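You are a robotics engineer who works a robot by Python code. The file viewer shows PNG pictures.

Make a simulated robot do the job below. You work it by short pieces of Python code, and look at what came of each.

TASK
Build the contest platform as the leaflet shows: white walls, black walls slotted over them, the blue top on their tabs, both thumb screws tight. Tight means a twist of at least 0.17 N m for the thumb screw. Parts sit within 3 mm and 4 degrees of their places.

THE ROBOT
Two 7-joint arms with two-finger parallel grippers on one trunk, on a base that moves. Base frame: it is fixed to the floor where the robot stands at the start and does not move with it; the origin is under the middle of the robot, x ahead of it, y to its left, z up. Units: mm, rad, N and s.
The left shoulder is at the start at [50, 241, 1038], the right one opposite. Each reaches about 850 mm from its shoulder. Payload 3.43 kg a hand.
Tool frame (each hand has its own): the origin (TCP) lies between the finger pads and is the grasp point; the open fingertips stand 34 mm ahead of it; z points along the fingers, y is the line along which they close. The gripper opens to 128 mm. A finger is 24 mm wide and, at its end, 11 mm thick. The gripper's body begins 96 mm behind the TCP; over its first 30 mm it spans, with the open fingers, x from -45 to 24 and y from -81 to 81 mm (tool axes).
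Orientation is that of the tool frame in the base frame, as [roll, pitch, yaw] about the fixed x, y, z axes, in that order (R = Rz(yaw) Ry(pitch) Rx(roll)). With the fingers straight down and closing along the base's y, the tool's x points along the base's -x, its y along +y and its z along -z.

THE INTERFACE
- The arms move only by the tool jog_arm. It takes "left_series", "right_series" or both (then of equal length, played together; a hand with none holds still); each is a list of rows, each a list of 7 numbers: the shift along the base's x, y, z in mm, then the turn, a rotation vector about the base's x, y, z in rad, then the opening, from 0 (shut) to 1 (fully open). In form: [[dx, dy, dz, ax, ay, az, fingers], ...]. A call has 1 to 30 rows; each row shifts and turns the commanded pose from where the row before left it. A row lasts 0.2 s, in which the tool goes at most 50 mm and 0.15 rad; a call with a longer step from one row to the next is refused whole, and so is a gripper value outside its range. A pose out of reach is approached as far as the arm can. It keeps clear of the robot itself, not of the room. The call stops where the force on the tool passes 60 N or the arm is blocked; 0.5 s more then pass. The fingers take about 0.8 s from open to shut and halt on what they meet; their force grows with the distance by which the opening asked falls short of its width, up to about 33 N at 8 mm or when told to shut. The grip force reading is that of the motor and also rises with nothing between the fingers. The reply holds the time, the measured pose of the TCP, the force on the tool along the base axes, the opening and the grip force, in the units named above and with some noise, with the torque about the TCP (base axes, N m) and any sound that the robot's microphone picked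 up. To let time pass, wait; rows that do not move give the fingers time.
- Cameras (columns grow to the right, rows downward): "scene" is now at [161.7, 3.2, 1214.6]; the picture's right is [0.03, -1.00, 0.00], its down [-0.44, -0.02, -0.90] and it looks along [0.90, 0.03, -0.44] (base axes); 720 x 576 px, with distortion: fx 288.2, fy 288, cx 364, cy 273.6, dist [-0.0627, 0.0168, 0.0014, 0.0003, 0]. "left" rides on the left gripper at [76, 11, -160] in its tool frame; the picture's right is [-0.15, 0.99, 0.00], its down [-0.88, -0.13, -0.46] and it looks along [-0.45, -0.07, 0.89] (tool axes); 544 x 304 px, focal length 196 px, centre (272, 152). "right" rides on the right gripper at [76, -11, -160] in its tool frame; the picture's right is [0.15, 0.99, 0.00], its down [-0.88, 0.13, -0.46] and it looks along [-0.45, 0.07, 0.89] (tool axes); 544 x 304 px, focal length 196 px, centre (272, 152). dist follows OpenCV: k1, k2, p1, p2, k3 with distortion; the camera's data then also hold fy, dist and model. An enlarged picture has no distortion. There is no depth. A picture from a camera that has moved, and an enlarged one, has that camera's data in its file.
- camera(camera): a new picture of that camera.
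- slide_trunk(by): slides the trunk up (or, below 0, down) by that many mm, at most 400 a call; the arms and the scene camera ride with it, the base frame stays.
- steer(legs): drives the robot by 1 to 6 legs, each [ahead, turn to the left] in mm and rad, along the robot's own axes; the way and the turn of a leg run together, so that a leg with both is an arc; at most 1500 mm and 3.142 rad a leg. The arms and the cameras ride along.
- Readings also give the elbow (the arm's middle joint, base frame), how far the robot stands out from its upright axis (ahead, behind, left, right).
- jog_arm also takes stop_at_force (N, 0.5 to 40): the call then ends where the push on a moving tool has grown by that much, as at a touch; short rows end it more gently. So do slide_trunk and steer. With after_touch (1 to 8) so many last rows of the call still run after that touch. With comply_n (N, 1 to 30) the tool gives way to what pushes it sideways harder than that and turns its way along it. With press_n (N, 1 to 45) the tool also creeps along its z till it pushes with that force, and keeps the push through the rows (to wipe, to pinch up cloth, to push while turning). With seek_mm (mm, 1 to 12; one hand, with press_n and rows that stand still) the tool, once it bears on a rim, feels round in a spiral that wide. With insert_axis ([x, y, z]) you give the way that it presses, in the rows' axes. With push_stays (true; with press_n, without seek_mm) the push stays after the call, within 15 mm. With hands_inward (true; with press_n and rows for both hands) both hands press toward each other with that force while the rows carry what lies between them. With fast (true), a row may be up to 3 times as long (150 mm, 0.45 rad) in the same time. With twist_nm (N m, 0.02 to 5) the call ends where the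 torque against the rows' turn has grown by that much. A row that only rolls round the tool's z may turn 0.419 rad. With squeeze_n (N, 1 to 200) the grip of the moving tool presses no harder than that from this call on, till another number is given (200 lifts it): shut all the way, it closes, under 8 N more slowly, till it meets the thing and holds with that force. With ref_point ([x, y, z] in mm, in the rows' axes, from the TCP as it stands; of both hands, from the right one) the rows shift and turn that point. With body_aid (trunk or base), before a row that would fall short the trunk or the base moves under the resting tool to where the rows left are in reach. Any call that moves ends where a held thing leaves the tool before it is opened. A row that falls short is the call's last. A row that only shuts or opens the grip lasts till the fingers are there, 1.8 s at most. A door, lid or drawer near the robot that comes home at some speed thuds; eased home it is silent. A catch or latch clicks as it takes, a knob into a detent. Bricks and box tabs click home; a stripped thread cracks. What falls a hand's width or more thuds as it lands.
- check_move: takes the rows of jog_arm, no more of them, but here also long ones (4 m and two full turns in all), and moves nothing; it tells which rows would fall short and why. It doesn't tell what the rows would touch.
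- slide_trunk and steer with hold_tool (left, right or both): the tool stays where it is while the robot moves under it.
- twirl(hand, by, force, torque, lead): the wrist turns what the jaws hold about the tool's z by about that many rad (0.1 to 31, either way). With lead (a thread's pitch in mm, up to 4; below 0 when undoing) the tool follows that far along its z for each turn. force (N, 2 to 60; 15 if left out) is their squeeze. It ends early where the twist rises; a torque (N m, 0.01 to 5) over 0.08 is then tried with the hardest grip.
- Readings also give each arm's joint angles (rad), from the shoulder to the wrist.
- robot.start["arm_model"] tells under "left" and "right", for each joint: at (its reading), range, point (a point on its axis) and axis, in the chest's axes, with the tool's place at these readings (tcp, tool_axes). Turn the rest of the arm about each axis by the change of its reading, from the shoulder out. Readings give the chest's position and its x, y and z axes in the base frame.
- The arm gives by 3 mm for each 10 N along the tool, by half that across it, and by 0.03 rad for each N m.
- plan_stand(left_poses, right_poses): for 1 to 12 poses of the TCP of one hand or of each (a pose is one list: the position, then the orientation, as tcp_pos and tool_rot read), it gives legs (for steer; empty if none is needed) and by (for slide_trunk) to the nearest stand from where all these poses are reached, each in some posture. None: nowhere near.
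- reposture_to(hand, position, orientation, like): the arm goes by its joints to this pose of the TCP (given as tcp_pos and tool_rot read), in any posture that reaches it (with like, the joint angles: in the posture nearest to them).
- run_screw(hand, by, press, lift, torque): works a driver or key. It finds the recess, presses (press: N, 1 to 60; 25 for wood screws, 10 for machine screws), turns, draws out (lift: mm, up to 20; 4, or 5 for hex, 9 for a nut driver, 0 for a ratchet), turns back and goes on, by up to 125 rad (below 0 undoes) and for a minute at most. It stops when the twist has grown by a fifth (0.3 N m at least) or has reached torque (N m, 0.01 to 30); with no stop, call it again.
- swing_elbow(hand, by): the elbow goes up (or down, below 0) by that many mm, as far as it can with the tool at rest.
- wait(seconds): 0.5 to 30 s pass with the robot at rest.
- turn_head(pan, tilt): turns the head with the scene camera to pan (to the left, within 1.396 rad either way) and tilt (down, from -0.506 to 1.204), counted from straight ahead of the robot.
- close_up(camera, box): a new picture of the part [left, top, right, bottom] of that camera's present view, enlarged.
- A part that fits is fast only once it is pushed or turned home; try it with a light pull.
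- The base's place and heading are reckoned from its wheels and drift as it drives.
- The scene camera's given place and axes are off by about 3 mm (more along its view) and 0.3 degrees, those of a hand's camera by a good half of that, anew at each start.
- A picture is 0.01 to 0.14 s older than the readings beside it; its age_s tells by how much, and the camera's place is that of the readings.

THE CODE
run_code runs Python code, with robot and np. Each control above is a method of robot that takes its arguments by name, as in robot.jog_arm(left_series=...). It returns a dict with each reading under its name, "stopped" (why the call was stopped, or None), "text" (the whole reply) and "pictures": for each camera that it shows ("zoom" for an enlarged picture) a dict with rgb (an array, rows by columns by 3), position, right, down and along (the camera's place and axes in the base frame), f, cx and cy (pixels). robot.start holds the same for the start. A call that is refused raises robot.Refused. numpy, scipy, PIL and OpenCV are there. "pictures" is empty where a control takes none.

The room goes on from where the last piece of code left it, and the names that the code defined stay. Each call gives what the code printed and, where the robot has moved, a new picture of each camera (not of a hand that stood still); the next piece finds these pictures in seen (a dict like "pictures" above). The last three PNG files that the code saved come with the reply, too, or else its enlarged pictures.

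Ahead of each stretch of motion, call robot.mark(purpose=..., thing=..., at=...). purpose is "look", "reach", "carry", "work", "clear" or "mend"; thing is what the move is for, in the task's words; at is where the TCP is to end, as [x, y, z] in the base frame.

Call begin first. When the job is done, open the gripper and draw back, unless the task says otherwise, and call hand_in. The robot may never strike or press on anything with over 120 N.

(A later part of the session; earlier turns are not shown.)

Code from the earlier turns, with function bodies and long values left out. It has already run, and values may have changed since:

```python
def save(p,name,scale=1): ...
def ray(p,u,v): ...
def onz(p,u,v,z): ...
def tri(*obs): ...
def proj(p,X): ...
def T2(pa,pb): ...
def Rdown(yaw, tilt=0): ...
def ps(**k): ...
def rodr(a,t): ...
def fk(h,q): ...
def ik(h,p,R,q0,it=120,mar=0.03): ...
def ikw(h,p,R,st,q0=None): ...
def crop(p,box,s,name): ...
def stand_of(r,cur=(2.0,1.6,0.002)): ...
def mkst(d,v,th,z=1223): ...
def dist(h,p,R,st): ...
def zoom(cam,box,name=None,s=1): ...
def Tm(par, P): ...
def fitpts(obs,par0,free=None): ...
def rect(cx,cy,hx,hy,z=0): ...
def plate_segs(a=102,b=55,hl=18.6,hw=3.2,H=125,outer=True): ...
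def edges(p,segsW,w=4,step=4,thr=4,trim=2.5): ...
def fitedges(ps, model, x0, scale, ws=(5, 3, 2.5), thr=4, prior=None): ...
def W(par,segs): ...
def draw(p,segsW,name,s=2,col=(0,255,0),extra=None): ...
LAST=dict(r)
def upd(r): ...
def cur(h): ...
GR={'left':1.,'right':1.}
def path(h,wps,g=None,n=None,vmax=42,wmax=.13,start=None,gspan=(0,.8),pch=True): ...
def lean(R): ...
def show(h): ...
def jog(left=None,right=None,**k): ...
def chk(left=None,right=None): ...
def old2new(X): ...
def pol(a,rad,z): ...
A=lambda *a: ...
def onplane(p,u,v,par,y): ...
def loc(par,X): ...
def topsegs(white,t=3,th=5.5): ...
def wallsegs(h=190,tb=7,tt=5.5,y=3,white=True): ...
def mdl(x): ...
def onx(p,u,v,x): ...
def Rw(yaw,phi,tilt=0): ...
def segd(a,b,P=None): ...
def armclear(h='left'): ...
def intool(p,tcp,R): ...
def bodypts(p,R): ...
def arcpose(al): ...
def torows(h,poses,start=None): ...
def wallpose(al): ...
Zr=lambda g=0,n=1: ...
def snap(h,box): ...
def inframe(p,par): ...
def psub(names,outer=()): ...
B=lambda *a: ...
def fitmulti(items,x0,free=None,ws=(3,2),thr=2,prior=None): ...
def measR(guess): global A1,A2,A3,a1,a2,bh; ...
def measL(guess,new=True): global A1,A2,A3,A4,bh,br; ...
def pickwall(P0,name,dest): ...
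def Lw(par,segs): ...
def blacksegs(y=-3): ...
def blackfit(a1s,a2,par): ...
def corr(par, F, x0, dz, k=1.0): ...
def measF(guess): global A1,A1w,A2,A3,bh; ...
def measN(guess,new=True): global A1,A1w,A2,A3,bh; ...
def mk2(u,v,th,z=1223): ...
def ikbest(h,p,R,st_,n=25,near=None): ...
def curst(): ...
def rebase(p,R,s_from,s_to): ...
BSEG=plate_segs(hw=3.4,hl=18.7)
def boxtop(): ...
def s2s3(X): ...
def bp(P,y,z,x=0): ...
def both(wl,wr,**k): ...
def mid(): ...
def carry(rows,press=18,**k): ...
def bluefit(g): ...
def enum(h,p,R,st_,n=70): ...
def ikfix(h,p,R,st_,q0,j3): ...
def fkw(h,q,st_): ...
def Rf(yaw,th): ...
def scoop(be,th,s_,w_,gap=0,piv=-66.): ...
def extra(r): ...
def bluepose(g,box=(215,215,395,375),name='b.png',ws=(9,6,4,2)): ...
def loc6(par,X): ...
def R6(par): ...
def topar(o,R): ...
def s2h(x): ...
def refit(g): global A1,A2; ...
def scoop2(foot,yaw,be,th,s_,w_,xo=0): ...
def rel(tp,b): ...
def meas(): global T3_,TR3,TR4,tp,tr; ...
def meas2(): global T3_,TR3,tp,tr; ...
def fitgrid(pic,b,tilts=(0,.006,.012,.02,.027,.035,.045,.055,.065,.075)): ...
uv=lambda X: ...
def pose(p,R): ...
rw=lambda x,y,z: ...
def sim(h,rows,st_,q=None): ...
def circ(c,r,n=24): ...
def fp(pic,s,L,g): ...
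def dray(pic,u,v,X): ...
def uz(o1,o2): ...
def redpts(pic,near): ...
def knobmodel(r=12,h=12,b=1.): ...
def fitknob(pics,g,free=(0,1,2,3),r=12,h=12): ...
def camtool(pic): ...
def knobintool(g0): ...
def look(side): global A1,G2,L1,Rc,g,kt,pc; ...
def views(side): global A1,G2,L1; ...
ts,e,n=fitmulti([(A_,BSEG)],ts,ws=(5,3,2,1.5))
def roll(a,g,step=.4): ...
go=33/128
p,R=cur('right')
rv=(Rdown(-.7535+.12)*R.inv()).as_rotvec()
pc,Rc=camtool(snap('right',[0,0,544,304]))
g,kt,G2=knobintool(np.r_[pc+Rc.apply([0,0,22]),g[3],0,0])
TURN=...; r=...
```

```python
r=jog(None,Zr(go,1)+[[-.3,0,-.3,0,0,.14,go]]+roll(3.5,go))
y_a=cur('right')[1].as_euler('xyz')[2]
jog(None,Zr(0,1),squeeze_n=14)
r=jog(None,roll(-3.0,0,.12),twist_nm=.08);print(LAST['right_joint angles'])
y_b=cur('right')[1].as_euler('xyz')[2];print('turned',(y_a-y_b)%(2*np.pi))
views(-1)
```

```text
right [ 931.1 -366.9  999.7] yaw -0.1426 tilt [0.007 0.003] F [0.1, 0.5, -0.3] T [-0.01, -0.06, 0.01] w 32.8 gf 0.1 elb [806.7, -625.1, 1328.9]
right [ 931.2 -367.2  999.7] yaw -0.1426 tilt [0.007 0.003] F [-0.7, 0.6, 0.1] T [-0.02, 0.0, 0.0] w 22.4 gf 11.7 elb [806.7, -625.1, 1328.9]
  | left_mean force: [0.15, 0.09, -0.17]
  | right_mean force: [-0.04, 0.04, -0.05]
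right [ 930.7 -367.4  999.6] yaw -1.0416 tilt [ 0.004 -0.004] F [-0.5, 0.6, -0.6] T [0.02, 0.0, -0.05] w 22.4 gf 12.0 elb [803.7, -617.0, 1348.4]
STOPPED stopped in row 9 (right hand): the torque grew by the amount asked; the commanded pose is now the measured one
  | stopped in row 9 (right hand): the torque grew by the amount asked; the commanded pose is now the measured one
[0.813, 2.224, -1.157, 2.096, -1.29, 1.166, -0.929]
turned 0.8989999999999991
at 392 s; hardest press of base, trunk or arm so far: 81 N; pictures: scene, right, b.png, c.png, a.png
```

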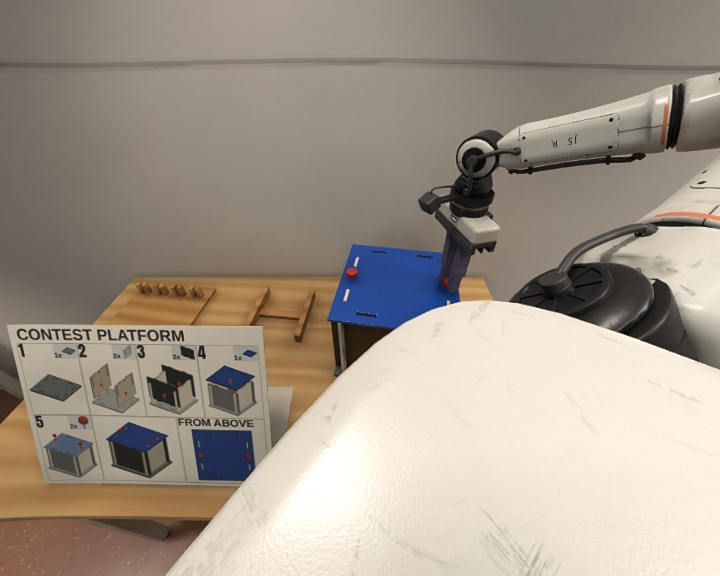

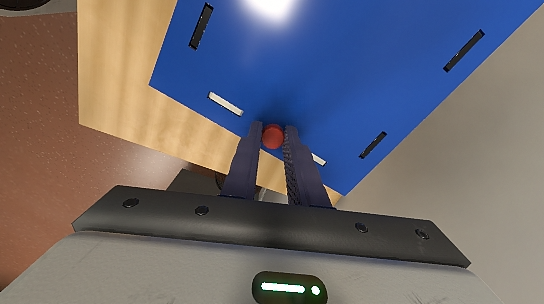

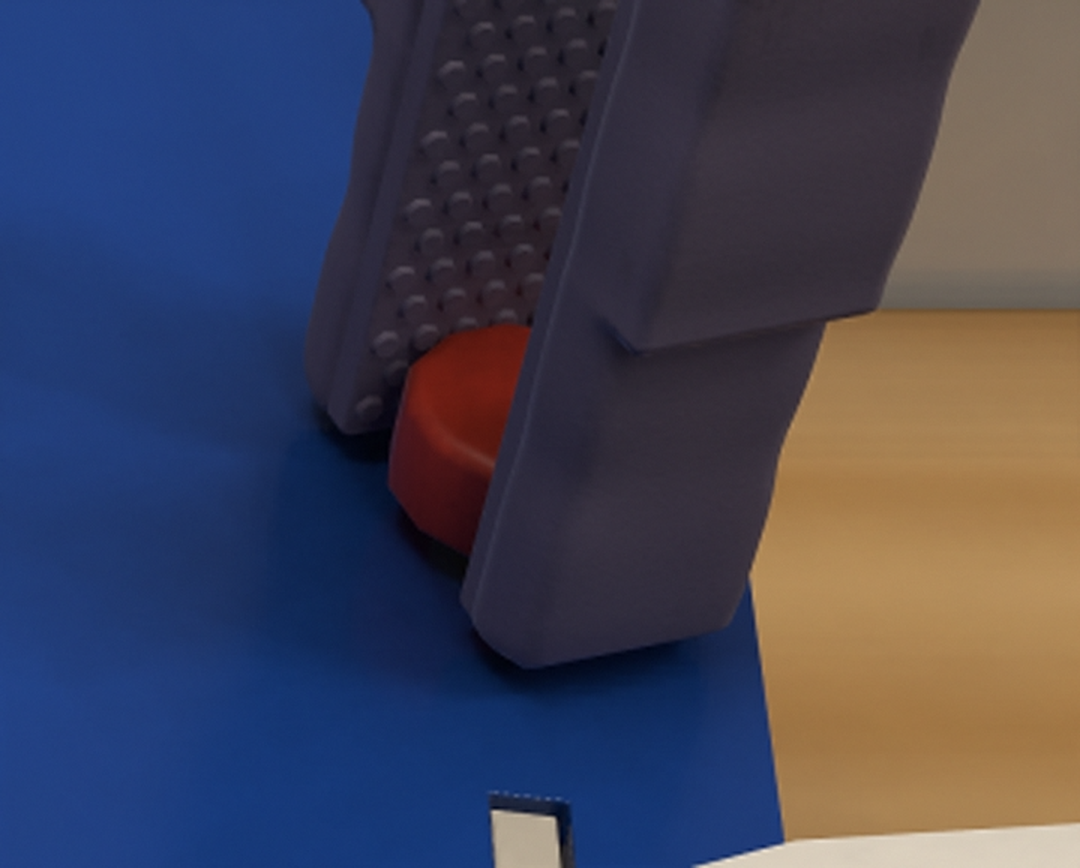

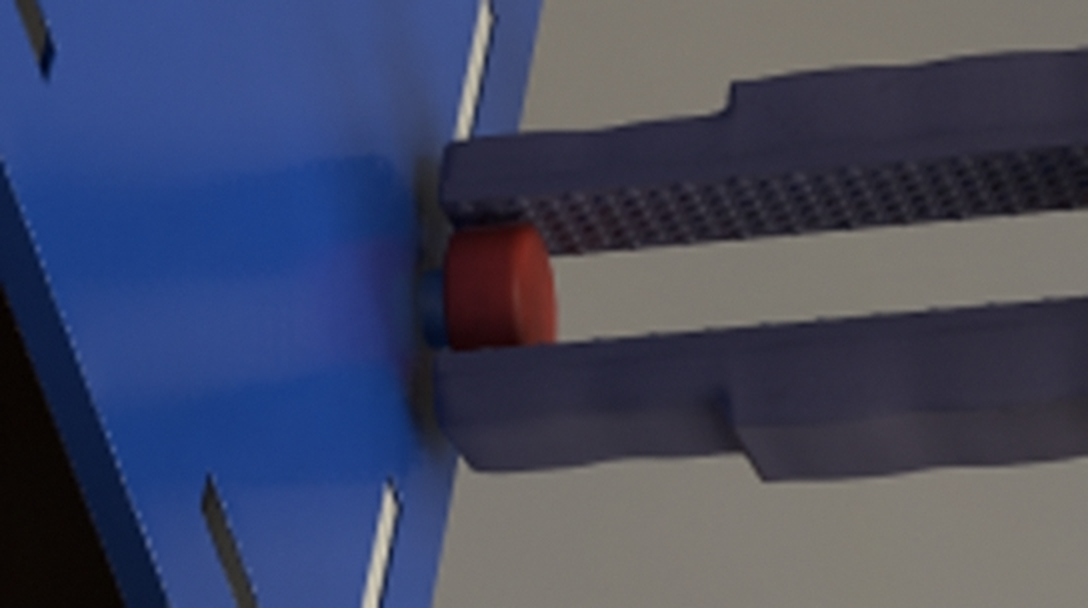

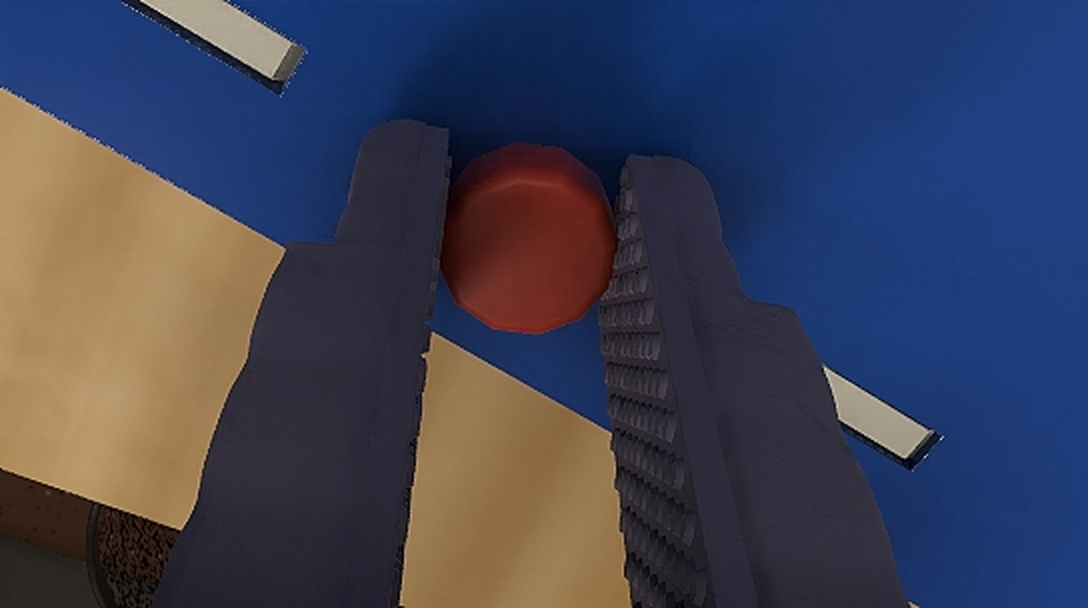

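```python
r=jog(None,Zr(0,3),squeeze_n=200)
t0=(LAST['right_ft_torque'][2]-.05)/2;print('baseline',t0)
y_a=cur('right')[1].as_euler('xyz')[2]
pc,Rc=camtool(snap('right',[0,0,544,304]));g,kt,G2=knobintool(np.r_[pc+Rc.apply([0,0,22]),g[3],0,0]);ga=g[3]
r=jog(None,[[0,0,0,0,0,-.03,0]]*30,twist_nm=float(np.clip(.25-t0,.22,.29)));print(LAST['right_joint angles'])
y_b=cur('right')[1].as_euler('xyz')[2];print('turned',(y_a-y_b)%(2*np.pi))
views(-1)
pc,Rc=camtool(G2);g,kt,G2=knobintool(np.r_[pc+Rc.apply([0,0,22]),ga-(y_a-y_b),0,0]);print('knob turned (mod 30 deg)',(ga-g[3])%(np.pi/6))
```

```text
right [ 930.7 -367.4  999.6] yaw -1.0416 tilt [ 0.004 -0.004] F [1.0, -0.1, -0.1] T [-0.03, -0.03, -0.02] w 21.9 gf 31.5 elb [803.7, -617.0, 1348.4]
  | left_mean force: [0.37, -0.24, 0.18]
  | right_mean force: [-0.05, 0.08, -0.1]
baseline -0.035
knob [ 933.055 -367.362  979.871    0.27     0.       0.   ] 0.87 in tool [-2.663  0.167 24.553] tcp by cam [ 931.501 -365.234 1004.427]
right [ 930.3 -366.5 1001.1] yaw -1.9256 tilt [-0.001 -0.008] F [0.5, -0.3, 0.6] T [0.03, -0.01, 0.26] w 22.0 gf 31.2 elb [799.9, -605.6, 1371.4]
[0.686, 2.258, -1.107, 2.1, -1.237, 1.087, -0.063]
turned 0.8840000000000006
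knob [ 931.2   -369.596  980.499   -0.504    0.       0.   ] 1.58 in tool [-1.893  0.075 23.426] tcp by cam [ 931.632 -367.729 1003.924]
knob turned (mod 30 deg) 0.25039374985660345
at 400 s; hardest press of base, trunk or arm so far: 81 N; pictures: scene, right, b.png, c.png, a.png
```

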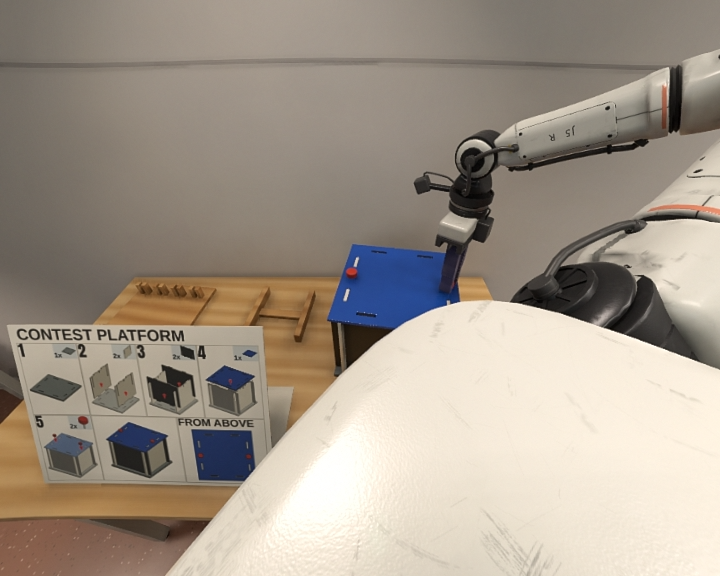

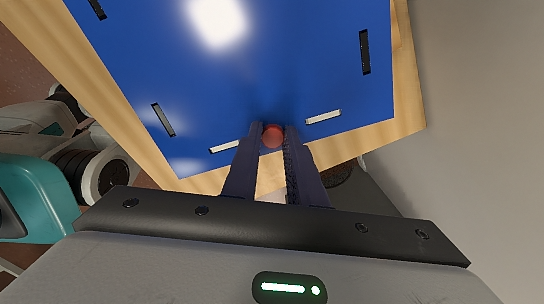

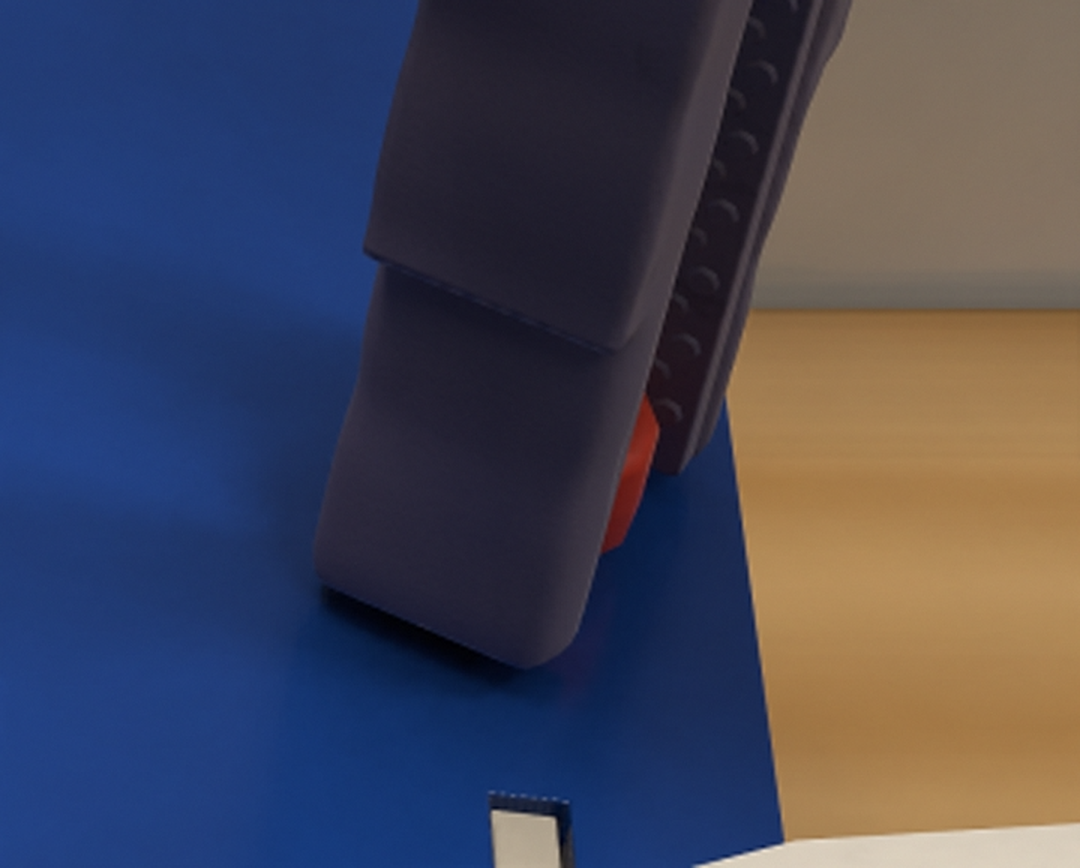

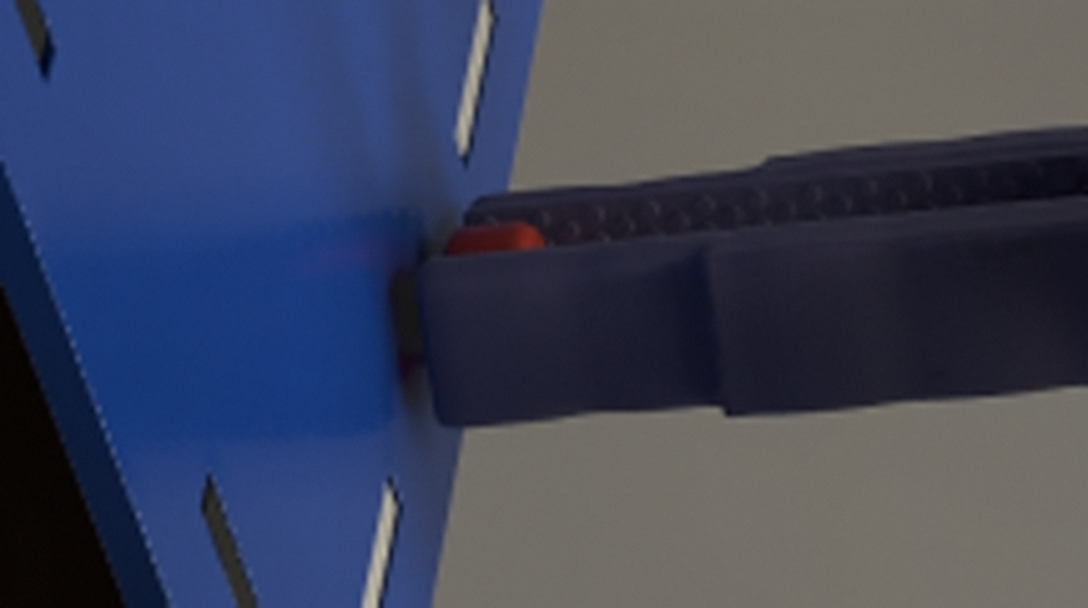

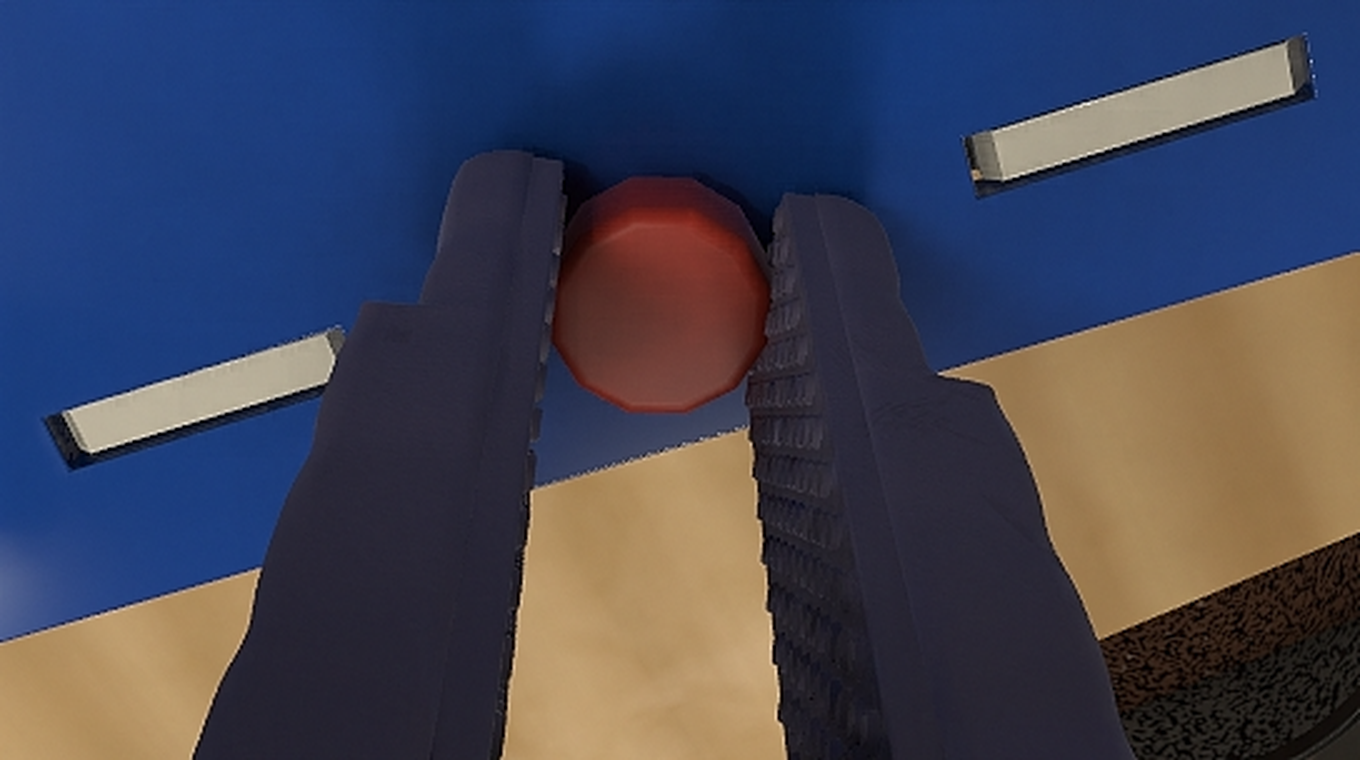

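```python
r=upd(robot.wait(seconds=.5));t1=LAST['right_ft_torque'];print('twist',t1);extra(r)
if t1[2]>.2:
    p,R=cur('right');tgt=np.array([909.4,-164.4,1000.5]);g38=38/128
    robot.mark(purpose='clear',thing='thumb screw',at=[float(v) for v in p+[0,0,26]])
    jog(None,Zr(g38,1))
    robot.mark(purpose='reach',thing='thumb screw',at=[float(v) for v in tgt])
    Rn=Rdown(-1.9256);dv=(tgt-p)/np.linalg.norm(tgt-p)
    rows=path('right',[(p+[0,0,22],None),(p+dv*25+[0,0,36],None),(tgt-dv*25+[0,0,38],Rn),(tgt+[0,0,26],Rn)],vmax=24)
    if 'every row' in chk(None,rows):
        jog(None,rows);print(LAST['right_joint angles'])
        pc,Rc=camtool(snap('right',[0,0,544,304]));g,kt,G2=knobintool(np.r_[pc+Rc.apply([0,0,48]),0,0,0])
```

```text
twist [-0.04, -0.02, 0.09]
  | left_mean force: [0.08, 0.22, 0.01]
  | right_mean force: [-0.04, -0.44, 0.21]
at 400 s; hardest press of base, trunk or arm so far: 81 N; pictures: scene
```

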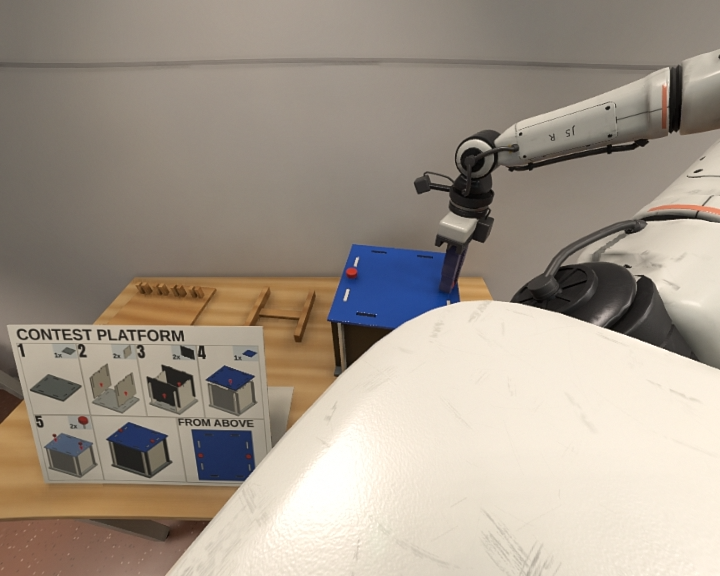

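```python
y_a=cur('right')[1].as_euler('xyz')[2]
r=jog(None,[[0,0,0,0,0,-.03,0]]*6,twist_nm=.21)
y_b=cur('right')[1].as_euler('xyz')[2];print('turned',(y_a-y_b)%(2*np.pi))
```

```text
right [ 930.4 -366.3 1001.2] yaw -1.9666 tilt [ 0.    -0.007] F [0.1, 0.2, 0.3] T [0.02, -0.07, -0.14] w 22.0 gf 31.9 elb [800.8, -607.1, 1368.8]
STOPPED stopped in row 3 (right hand): the torque grew by the amount asked; the commanded pose is now the measured one
  | stopped in row 3 (right hand): the torque grew by the amount asked; the commanded pose is now the measured one
turned 0.037000000000000144
at 401 s; hardest press of base, trunk or arm so far: 81 N; pictures: scene
```

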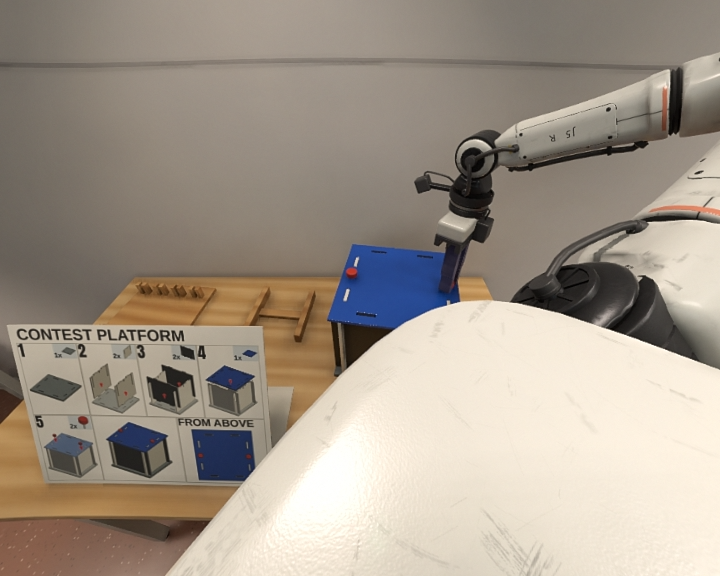

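```python
p,R=cur('right');tgt=np.array([909.4,-164.4,1000.5]);g38=38/128
robot.mark(purpose='clear',thing='thumb screw',at=[float(v) for v in p+[0,0,22]])
jog(None,Zr(g38,1))
robot.mark(purpose='reach',thing='thumb screw',at=[float(v) for v in tgt])
Rn=Rdown(-1.9666);dv=(tgt-p)/np.linalg.norm(tgt-p)
rows=path('right',[(p+[0,0,22],None),(p+dv*25+[0,0,36],None),(tgt-dv*25+[0,0,38],Rn),(tgt+[0,0,22],Rn)],vmax=24)+Zr(g38,1)
if 'every row' in chk(None,rows):
    jog(None,rows);print(LAST['right_joint angles'])
    pc,Rc=camtool(snap('right',[0,0,544,304]));g,kt,G2=knobintool(np.r_[pc+Rc.apply([0,0,44]),0,0,0])
```

```text
right [ 930.4 -366.4 1001.2] yaw -1.9546 tilt [-0.    -0.008] F [0.0, -0.1, -0.9] T [-0.06, -0.01, 0.0] w 38.1 gf 0.1 elb [800.8, -607.1, 1368.8]
  | left_mean force: [-0.03, 0.28, -0.15]
  | right_mean force: [0.24, 0.16, -0.2]
every row is in reach
right [ 908.7 -165.2 1022.6] yaw -1.9666 tilt [-0.001  0.002] F [0.4, 0.2, 0.3] T [-0.04, 0.02, 0.05] w 38.1 gf 0.1 elb [889.4, -457.4, 1314.8]
[-0.368, 1.906, 0.241, 1.81, -1.297, 1.363, 0.398]
knob [ 910.553 -164.846  980.184    0.079    0.       0.   ] 0.56 in tool [-1.395  0.156 45.2  ] tcp by cam [ 911.001 -163.461 1025.382]
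at 405 s; hardest press of base, trunk or arm so far: 81 N; pictures: scene, right, a.png
```

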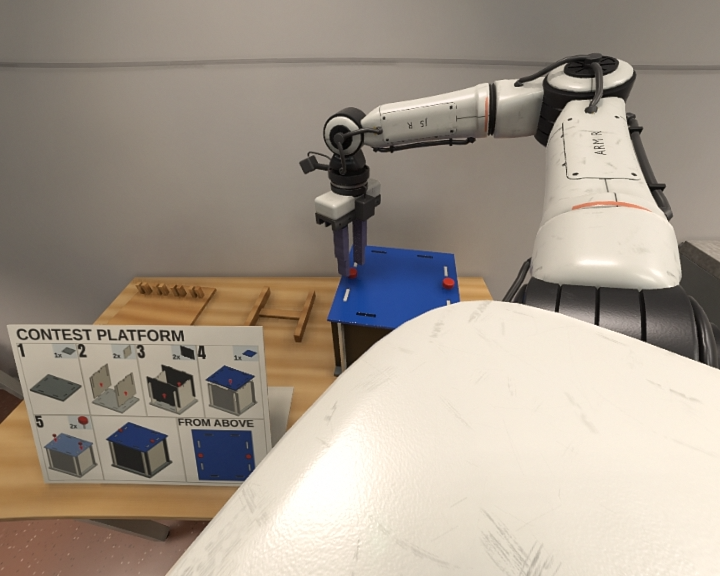

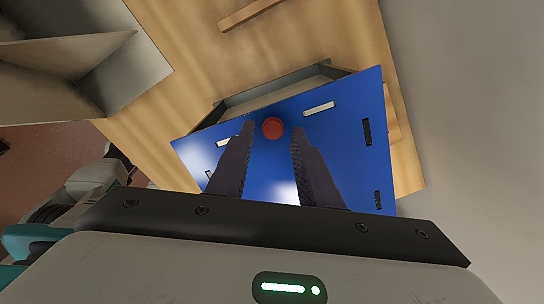

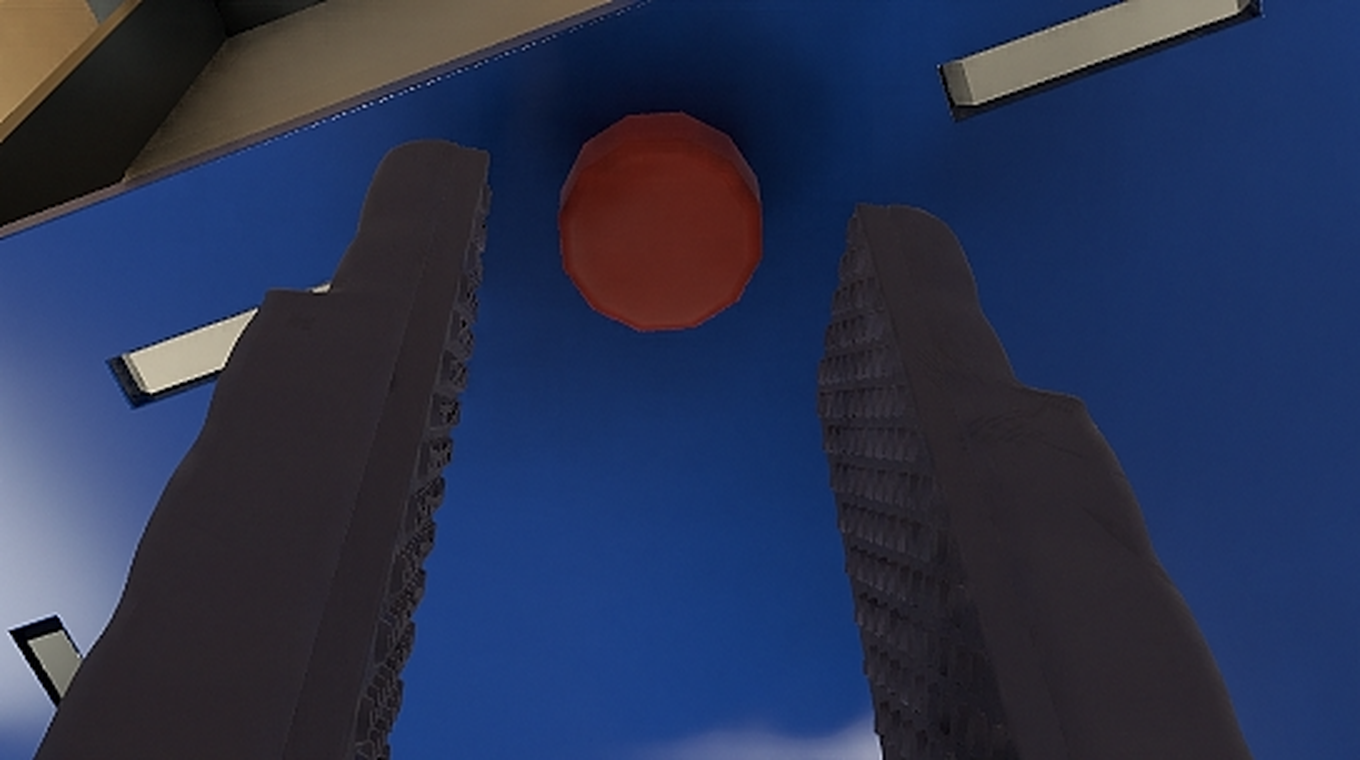

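```python
p,R=cur('right');d=R.apply([-.8,0,0])+[0,0,-22]
r=jog(None,path('right',[(p+d,None)],vmax=8,g=32/128))
robot.mark(purpose='work',thing='thumb screw',at=[float(v) for v in p+d])
jog(None,Zr(0,2),squeeze_n=200)
y_a=cur('right')[1].as_euler('xyz')[2]
r=jog(None,[[0,0,0,0,0,-.03,0]]*24,twist_nm=.24)
y_b=cur('right')[1].as_euler('xyz')[2];print('turned',(y_a-y_b)%(2*np.pi))
views(1)
```

```text
right [ 908.5 -164.8 1000.2] yaw -1.9666 tilt [-0.001  0.002] F [-0.1, -0.1, -0.5] T [0.04, -0.01, 0.01] w 32.2 gf 0.1 elb [890.6, -459.8, 1310.3]
right [ 908.3 -164.8 1000.2] yaw -1.9666 tilt [-0.001  0.003] F [0.3, -0.6, 0.3] T [-0.05, -0.14, -0.03] w 22.0 gf 32.6 elb [890.6, -459.8, 1310.3]
  | left_mean force: [0.09, 0.21, -0.04]
  | right_mean force: [-0.34, 0.02, 0.21]
right [ 908.3 -164.8 1000.2] yaw -1.9916 tilt [0.001 0.002] F [-0.7, -0.7, 0.4] T [0.01, 0.0, -0.15] w 22.0 gf 33.0 elb [890.6, -459.8, 1310.3]
STOPPED stopped in row 3 (right hand): the torque grew by the amount asked; the commanded pose is now the measured one
  | stopped in row 3 (right hand): the torque grew by the amount asked; the commanded pose is now the measured one
turned 0.025000000000000355
at 408 s; hardest press of base, trunk or arm so far: 81 N; pictures: scene, right, b.png, c.png, a.png
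```

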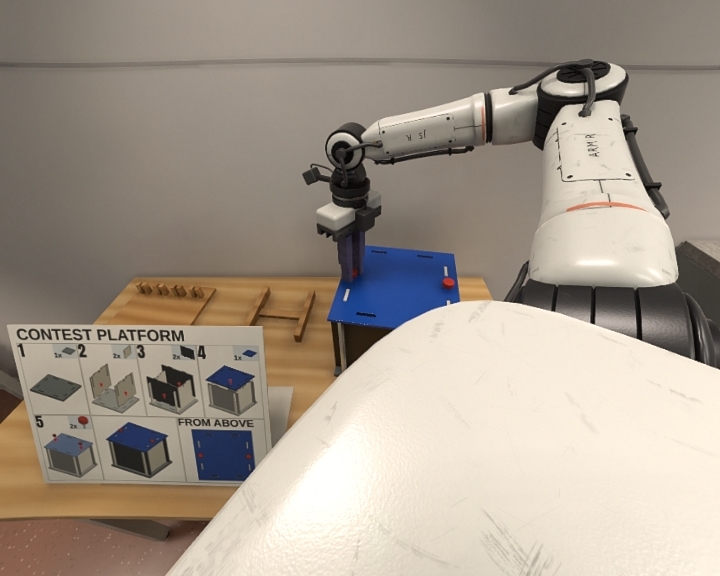

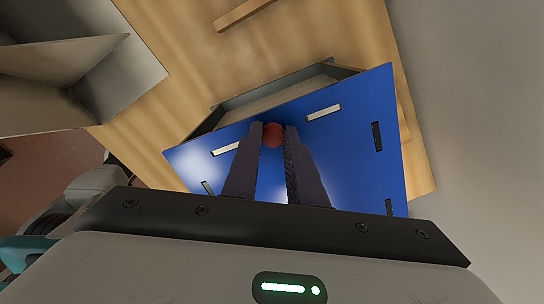

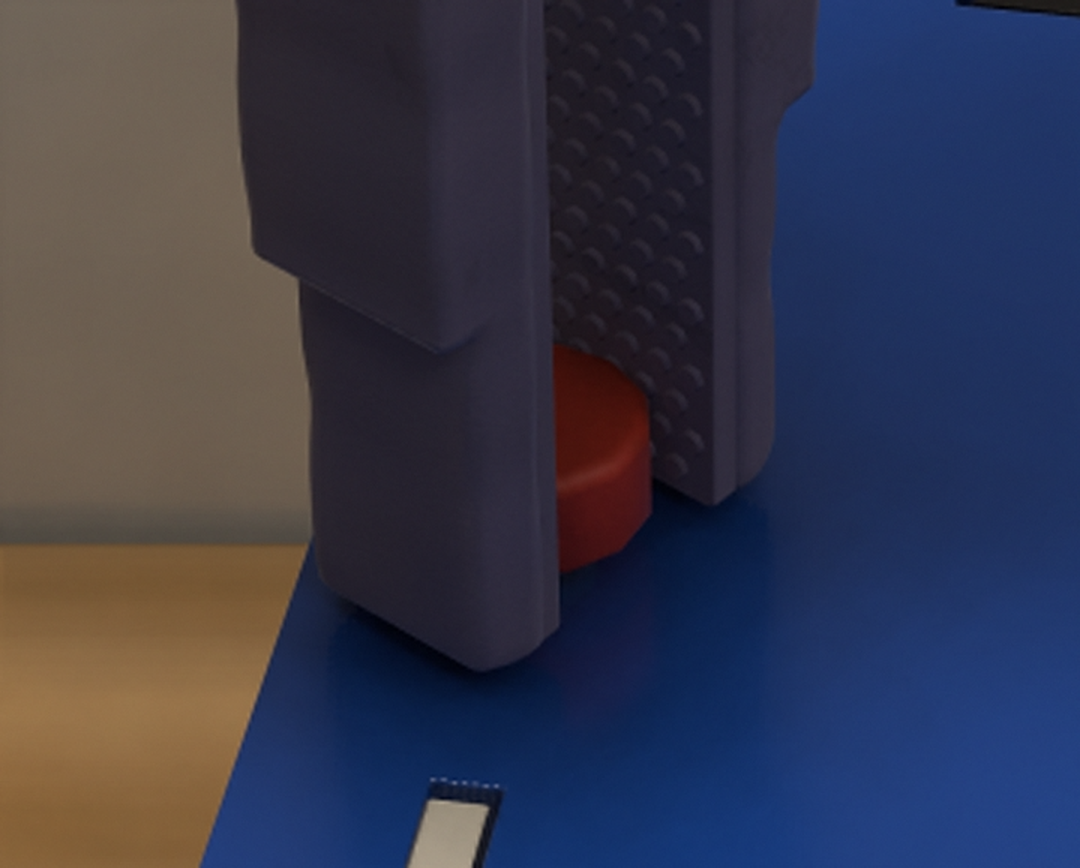

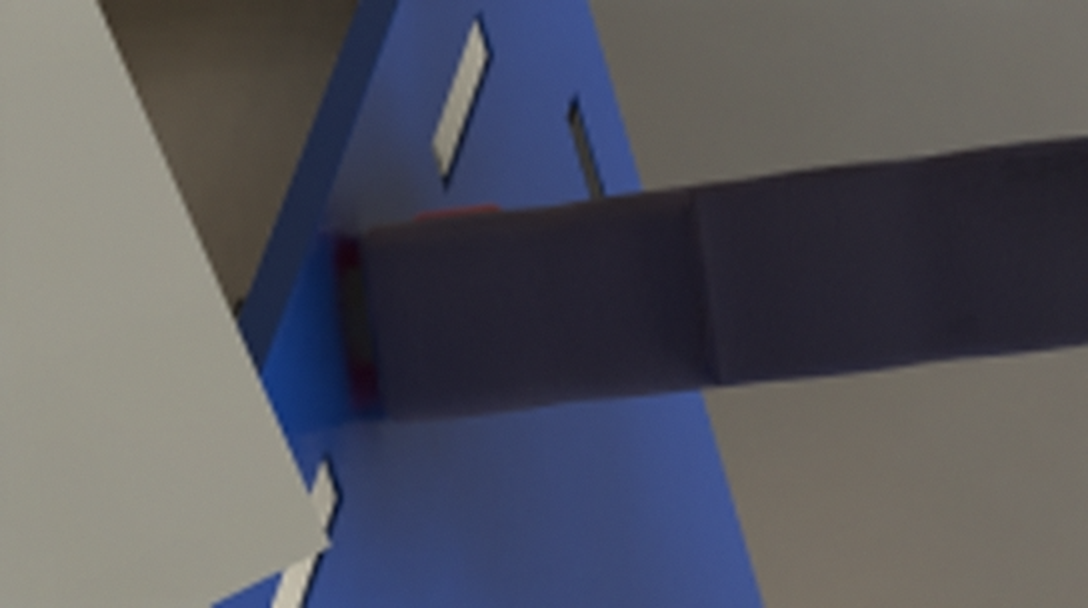

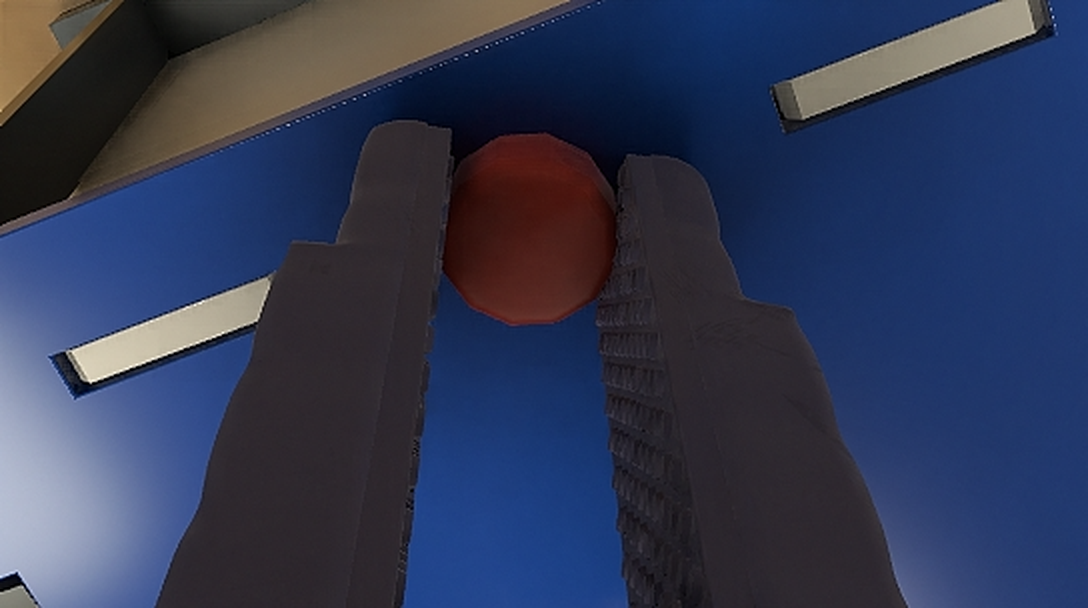

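```python
p,R=cur('right');end=p+[-50,40,150]
robot.mark(purpose='clear',thing='thumb screw',at=[float(v) for v in end])
GR['right']=g38
rows=Zr(g38,1)+path('right',[(p+[0,0,35],None),(end,None)],g=1,vmax=30)
if 'every row' in chk(None,rows): jog(None,rows)
A_=zoom('scene',[305,225,485,385],'a.png',1.6);t_,e,n=fitmulti([(A_,BSEG)],ts,ws=(5,3,2,1.5));print(t_,e,n)
L1=snap('left',[195,105,275,200]);save(L1,'b.png',2.5)
G2=snap('right',[120,40,420,230]);save(G2,'c.png',2.5)
```

```text
every row is in reach
right [ 858.1 -123.7 1150.8] yaw -1.9916 tilt [ 0.003 -0.003] F [-0.2, -0.3, -0.1] T [-0.02, -0.02, 0.02] w 127.8 gf 0.0 elb [856.0, -425.0, 1395.3]
[ 915.194 -264.155  967.377    0.099    0.004   -0.003] 0.055 404
at 411 s; hardest press of base, trunk or arm so far: 81 N; pictures: scene, right, a.png, b.png, c.png
```

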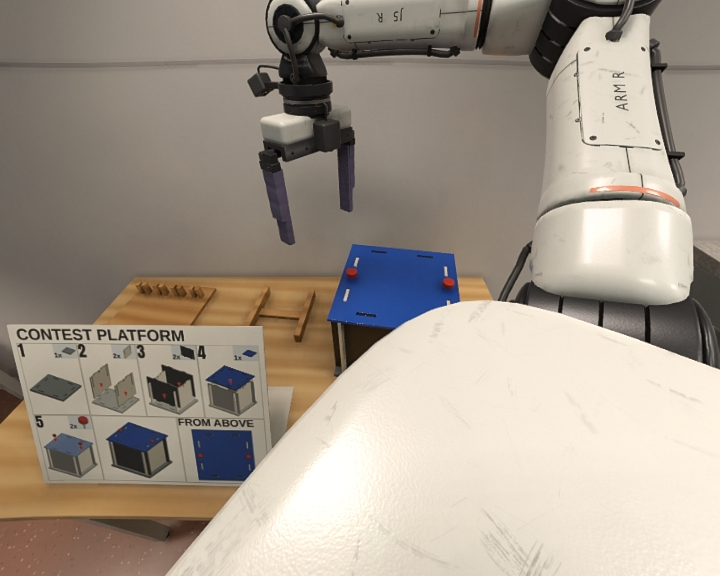

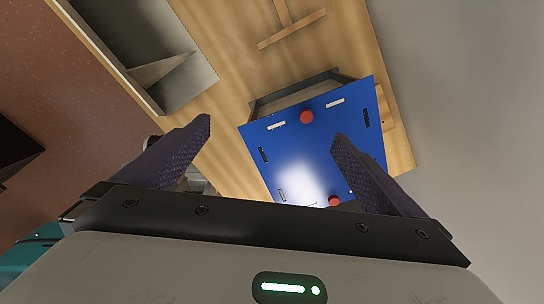

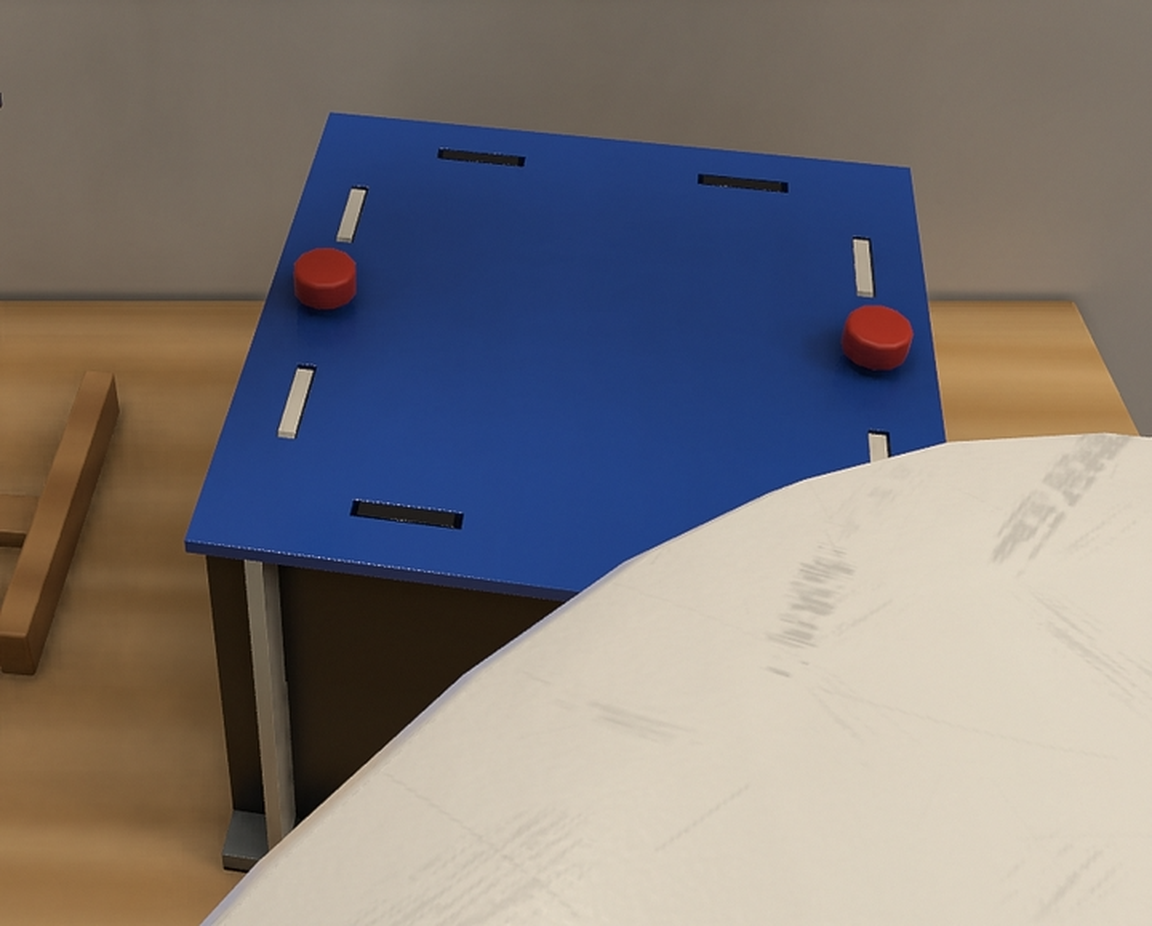

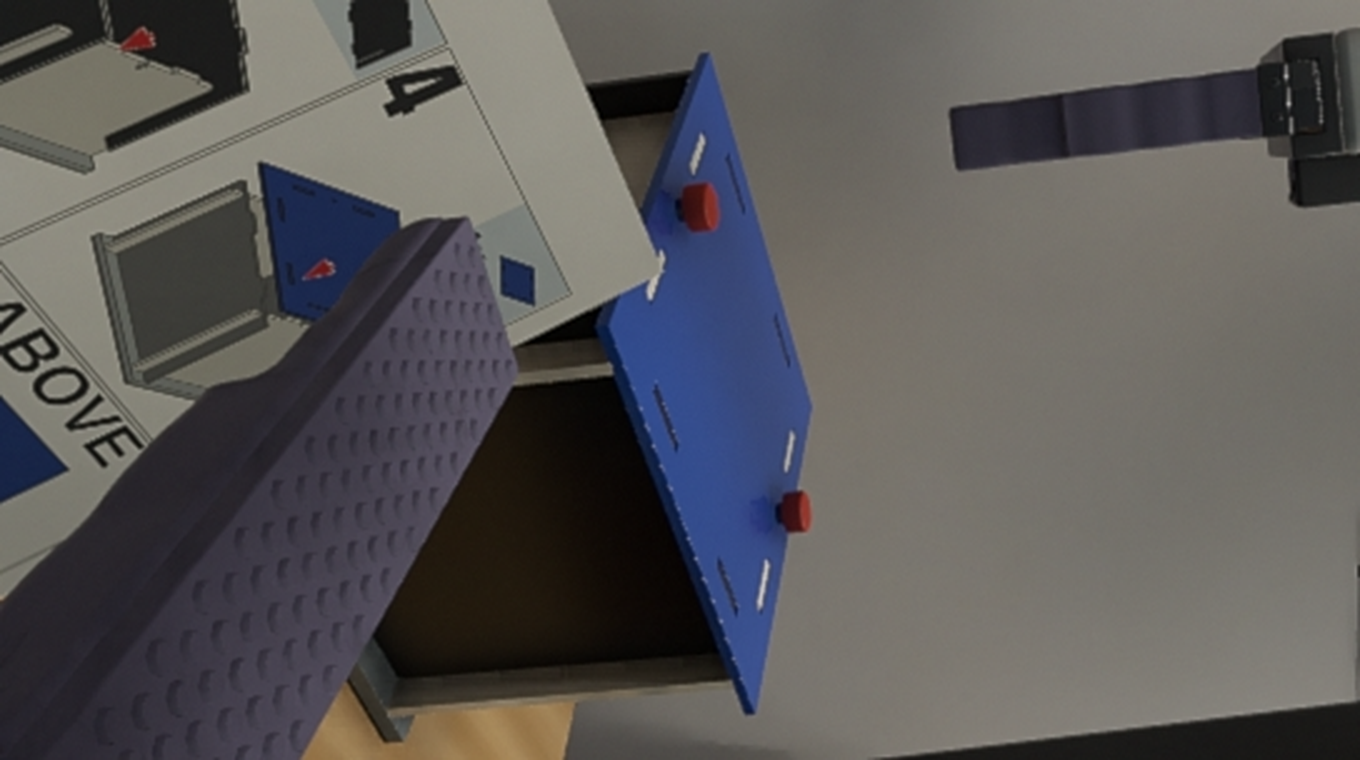

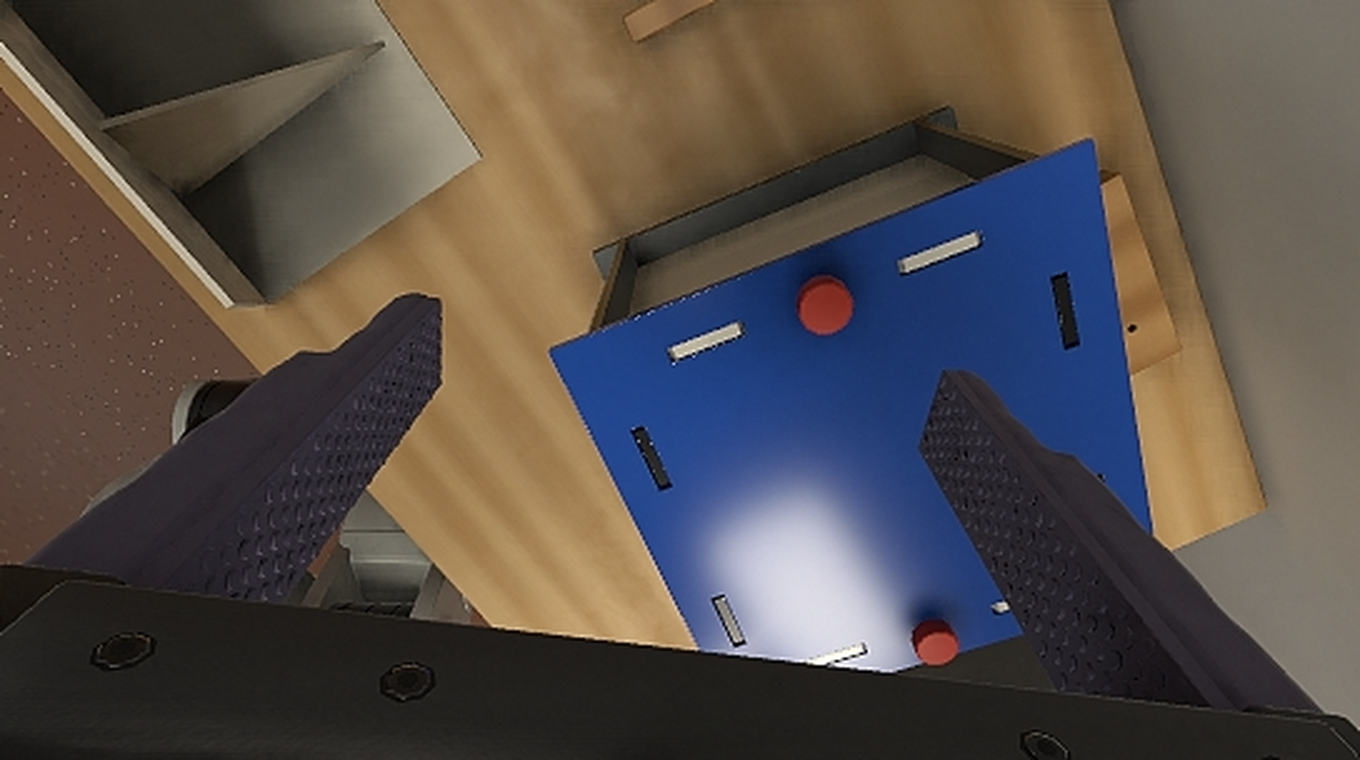

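Request:
hand_in()

```text
Handed in.
```

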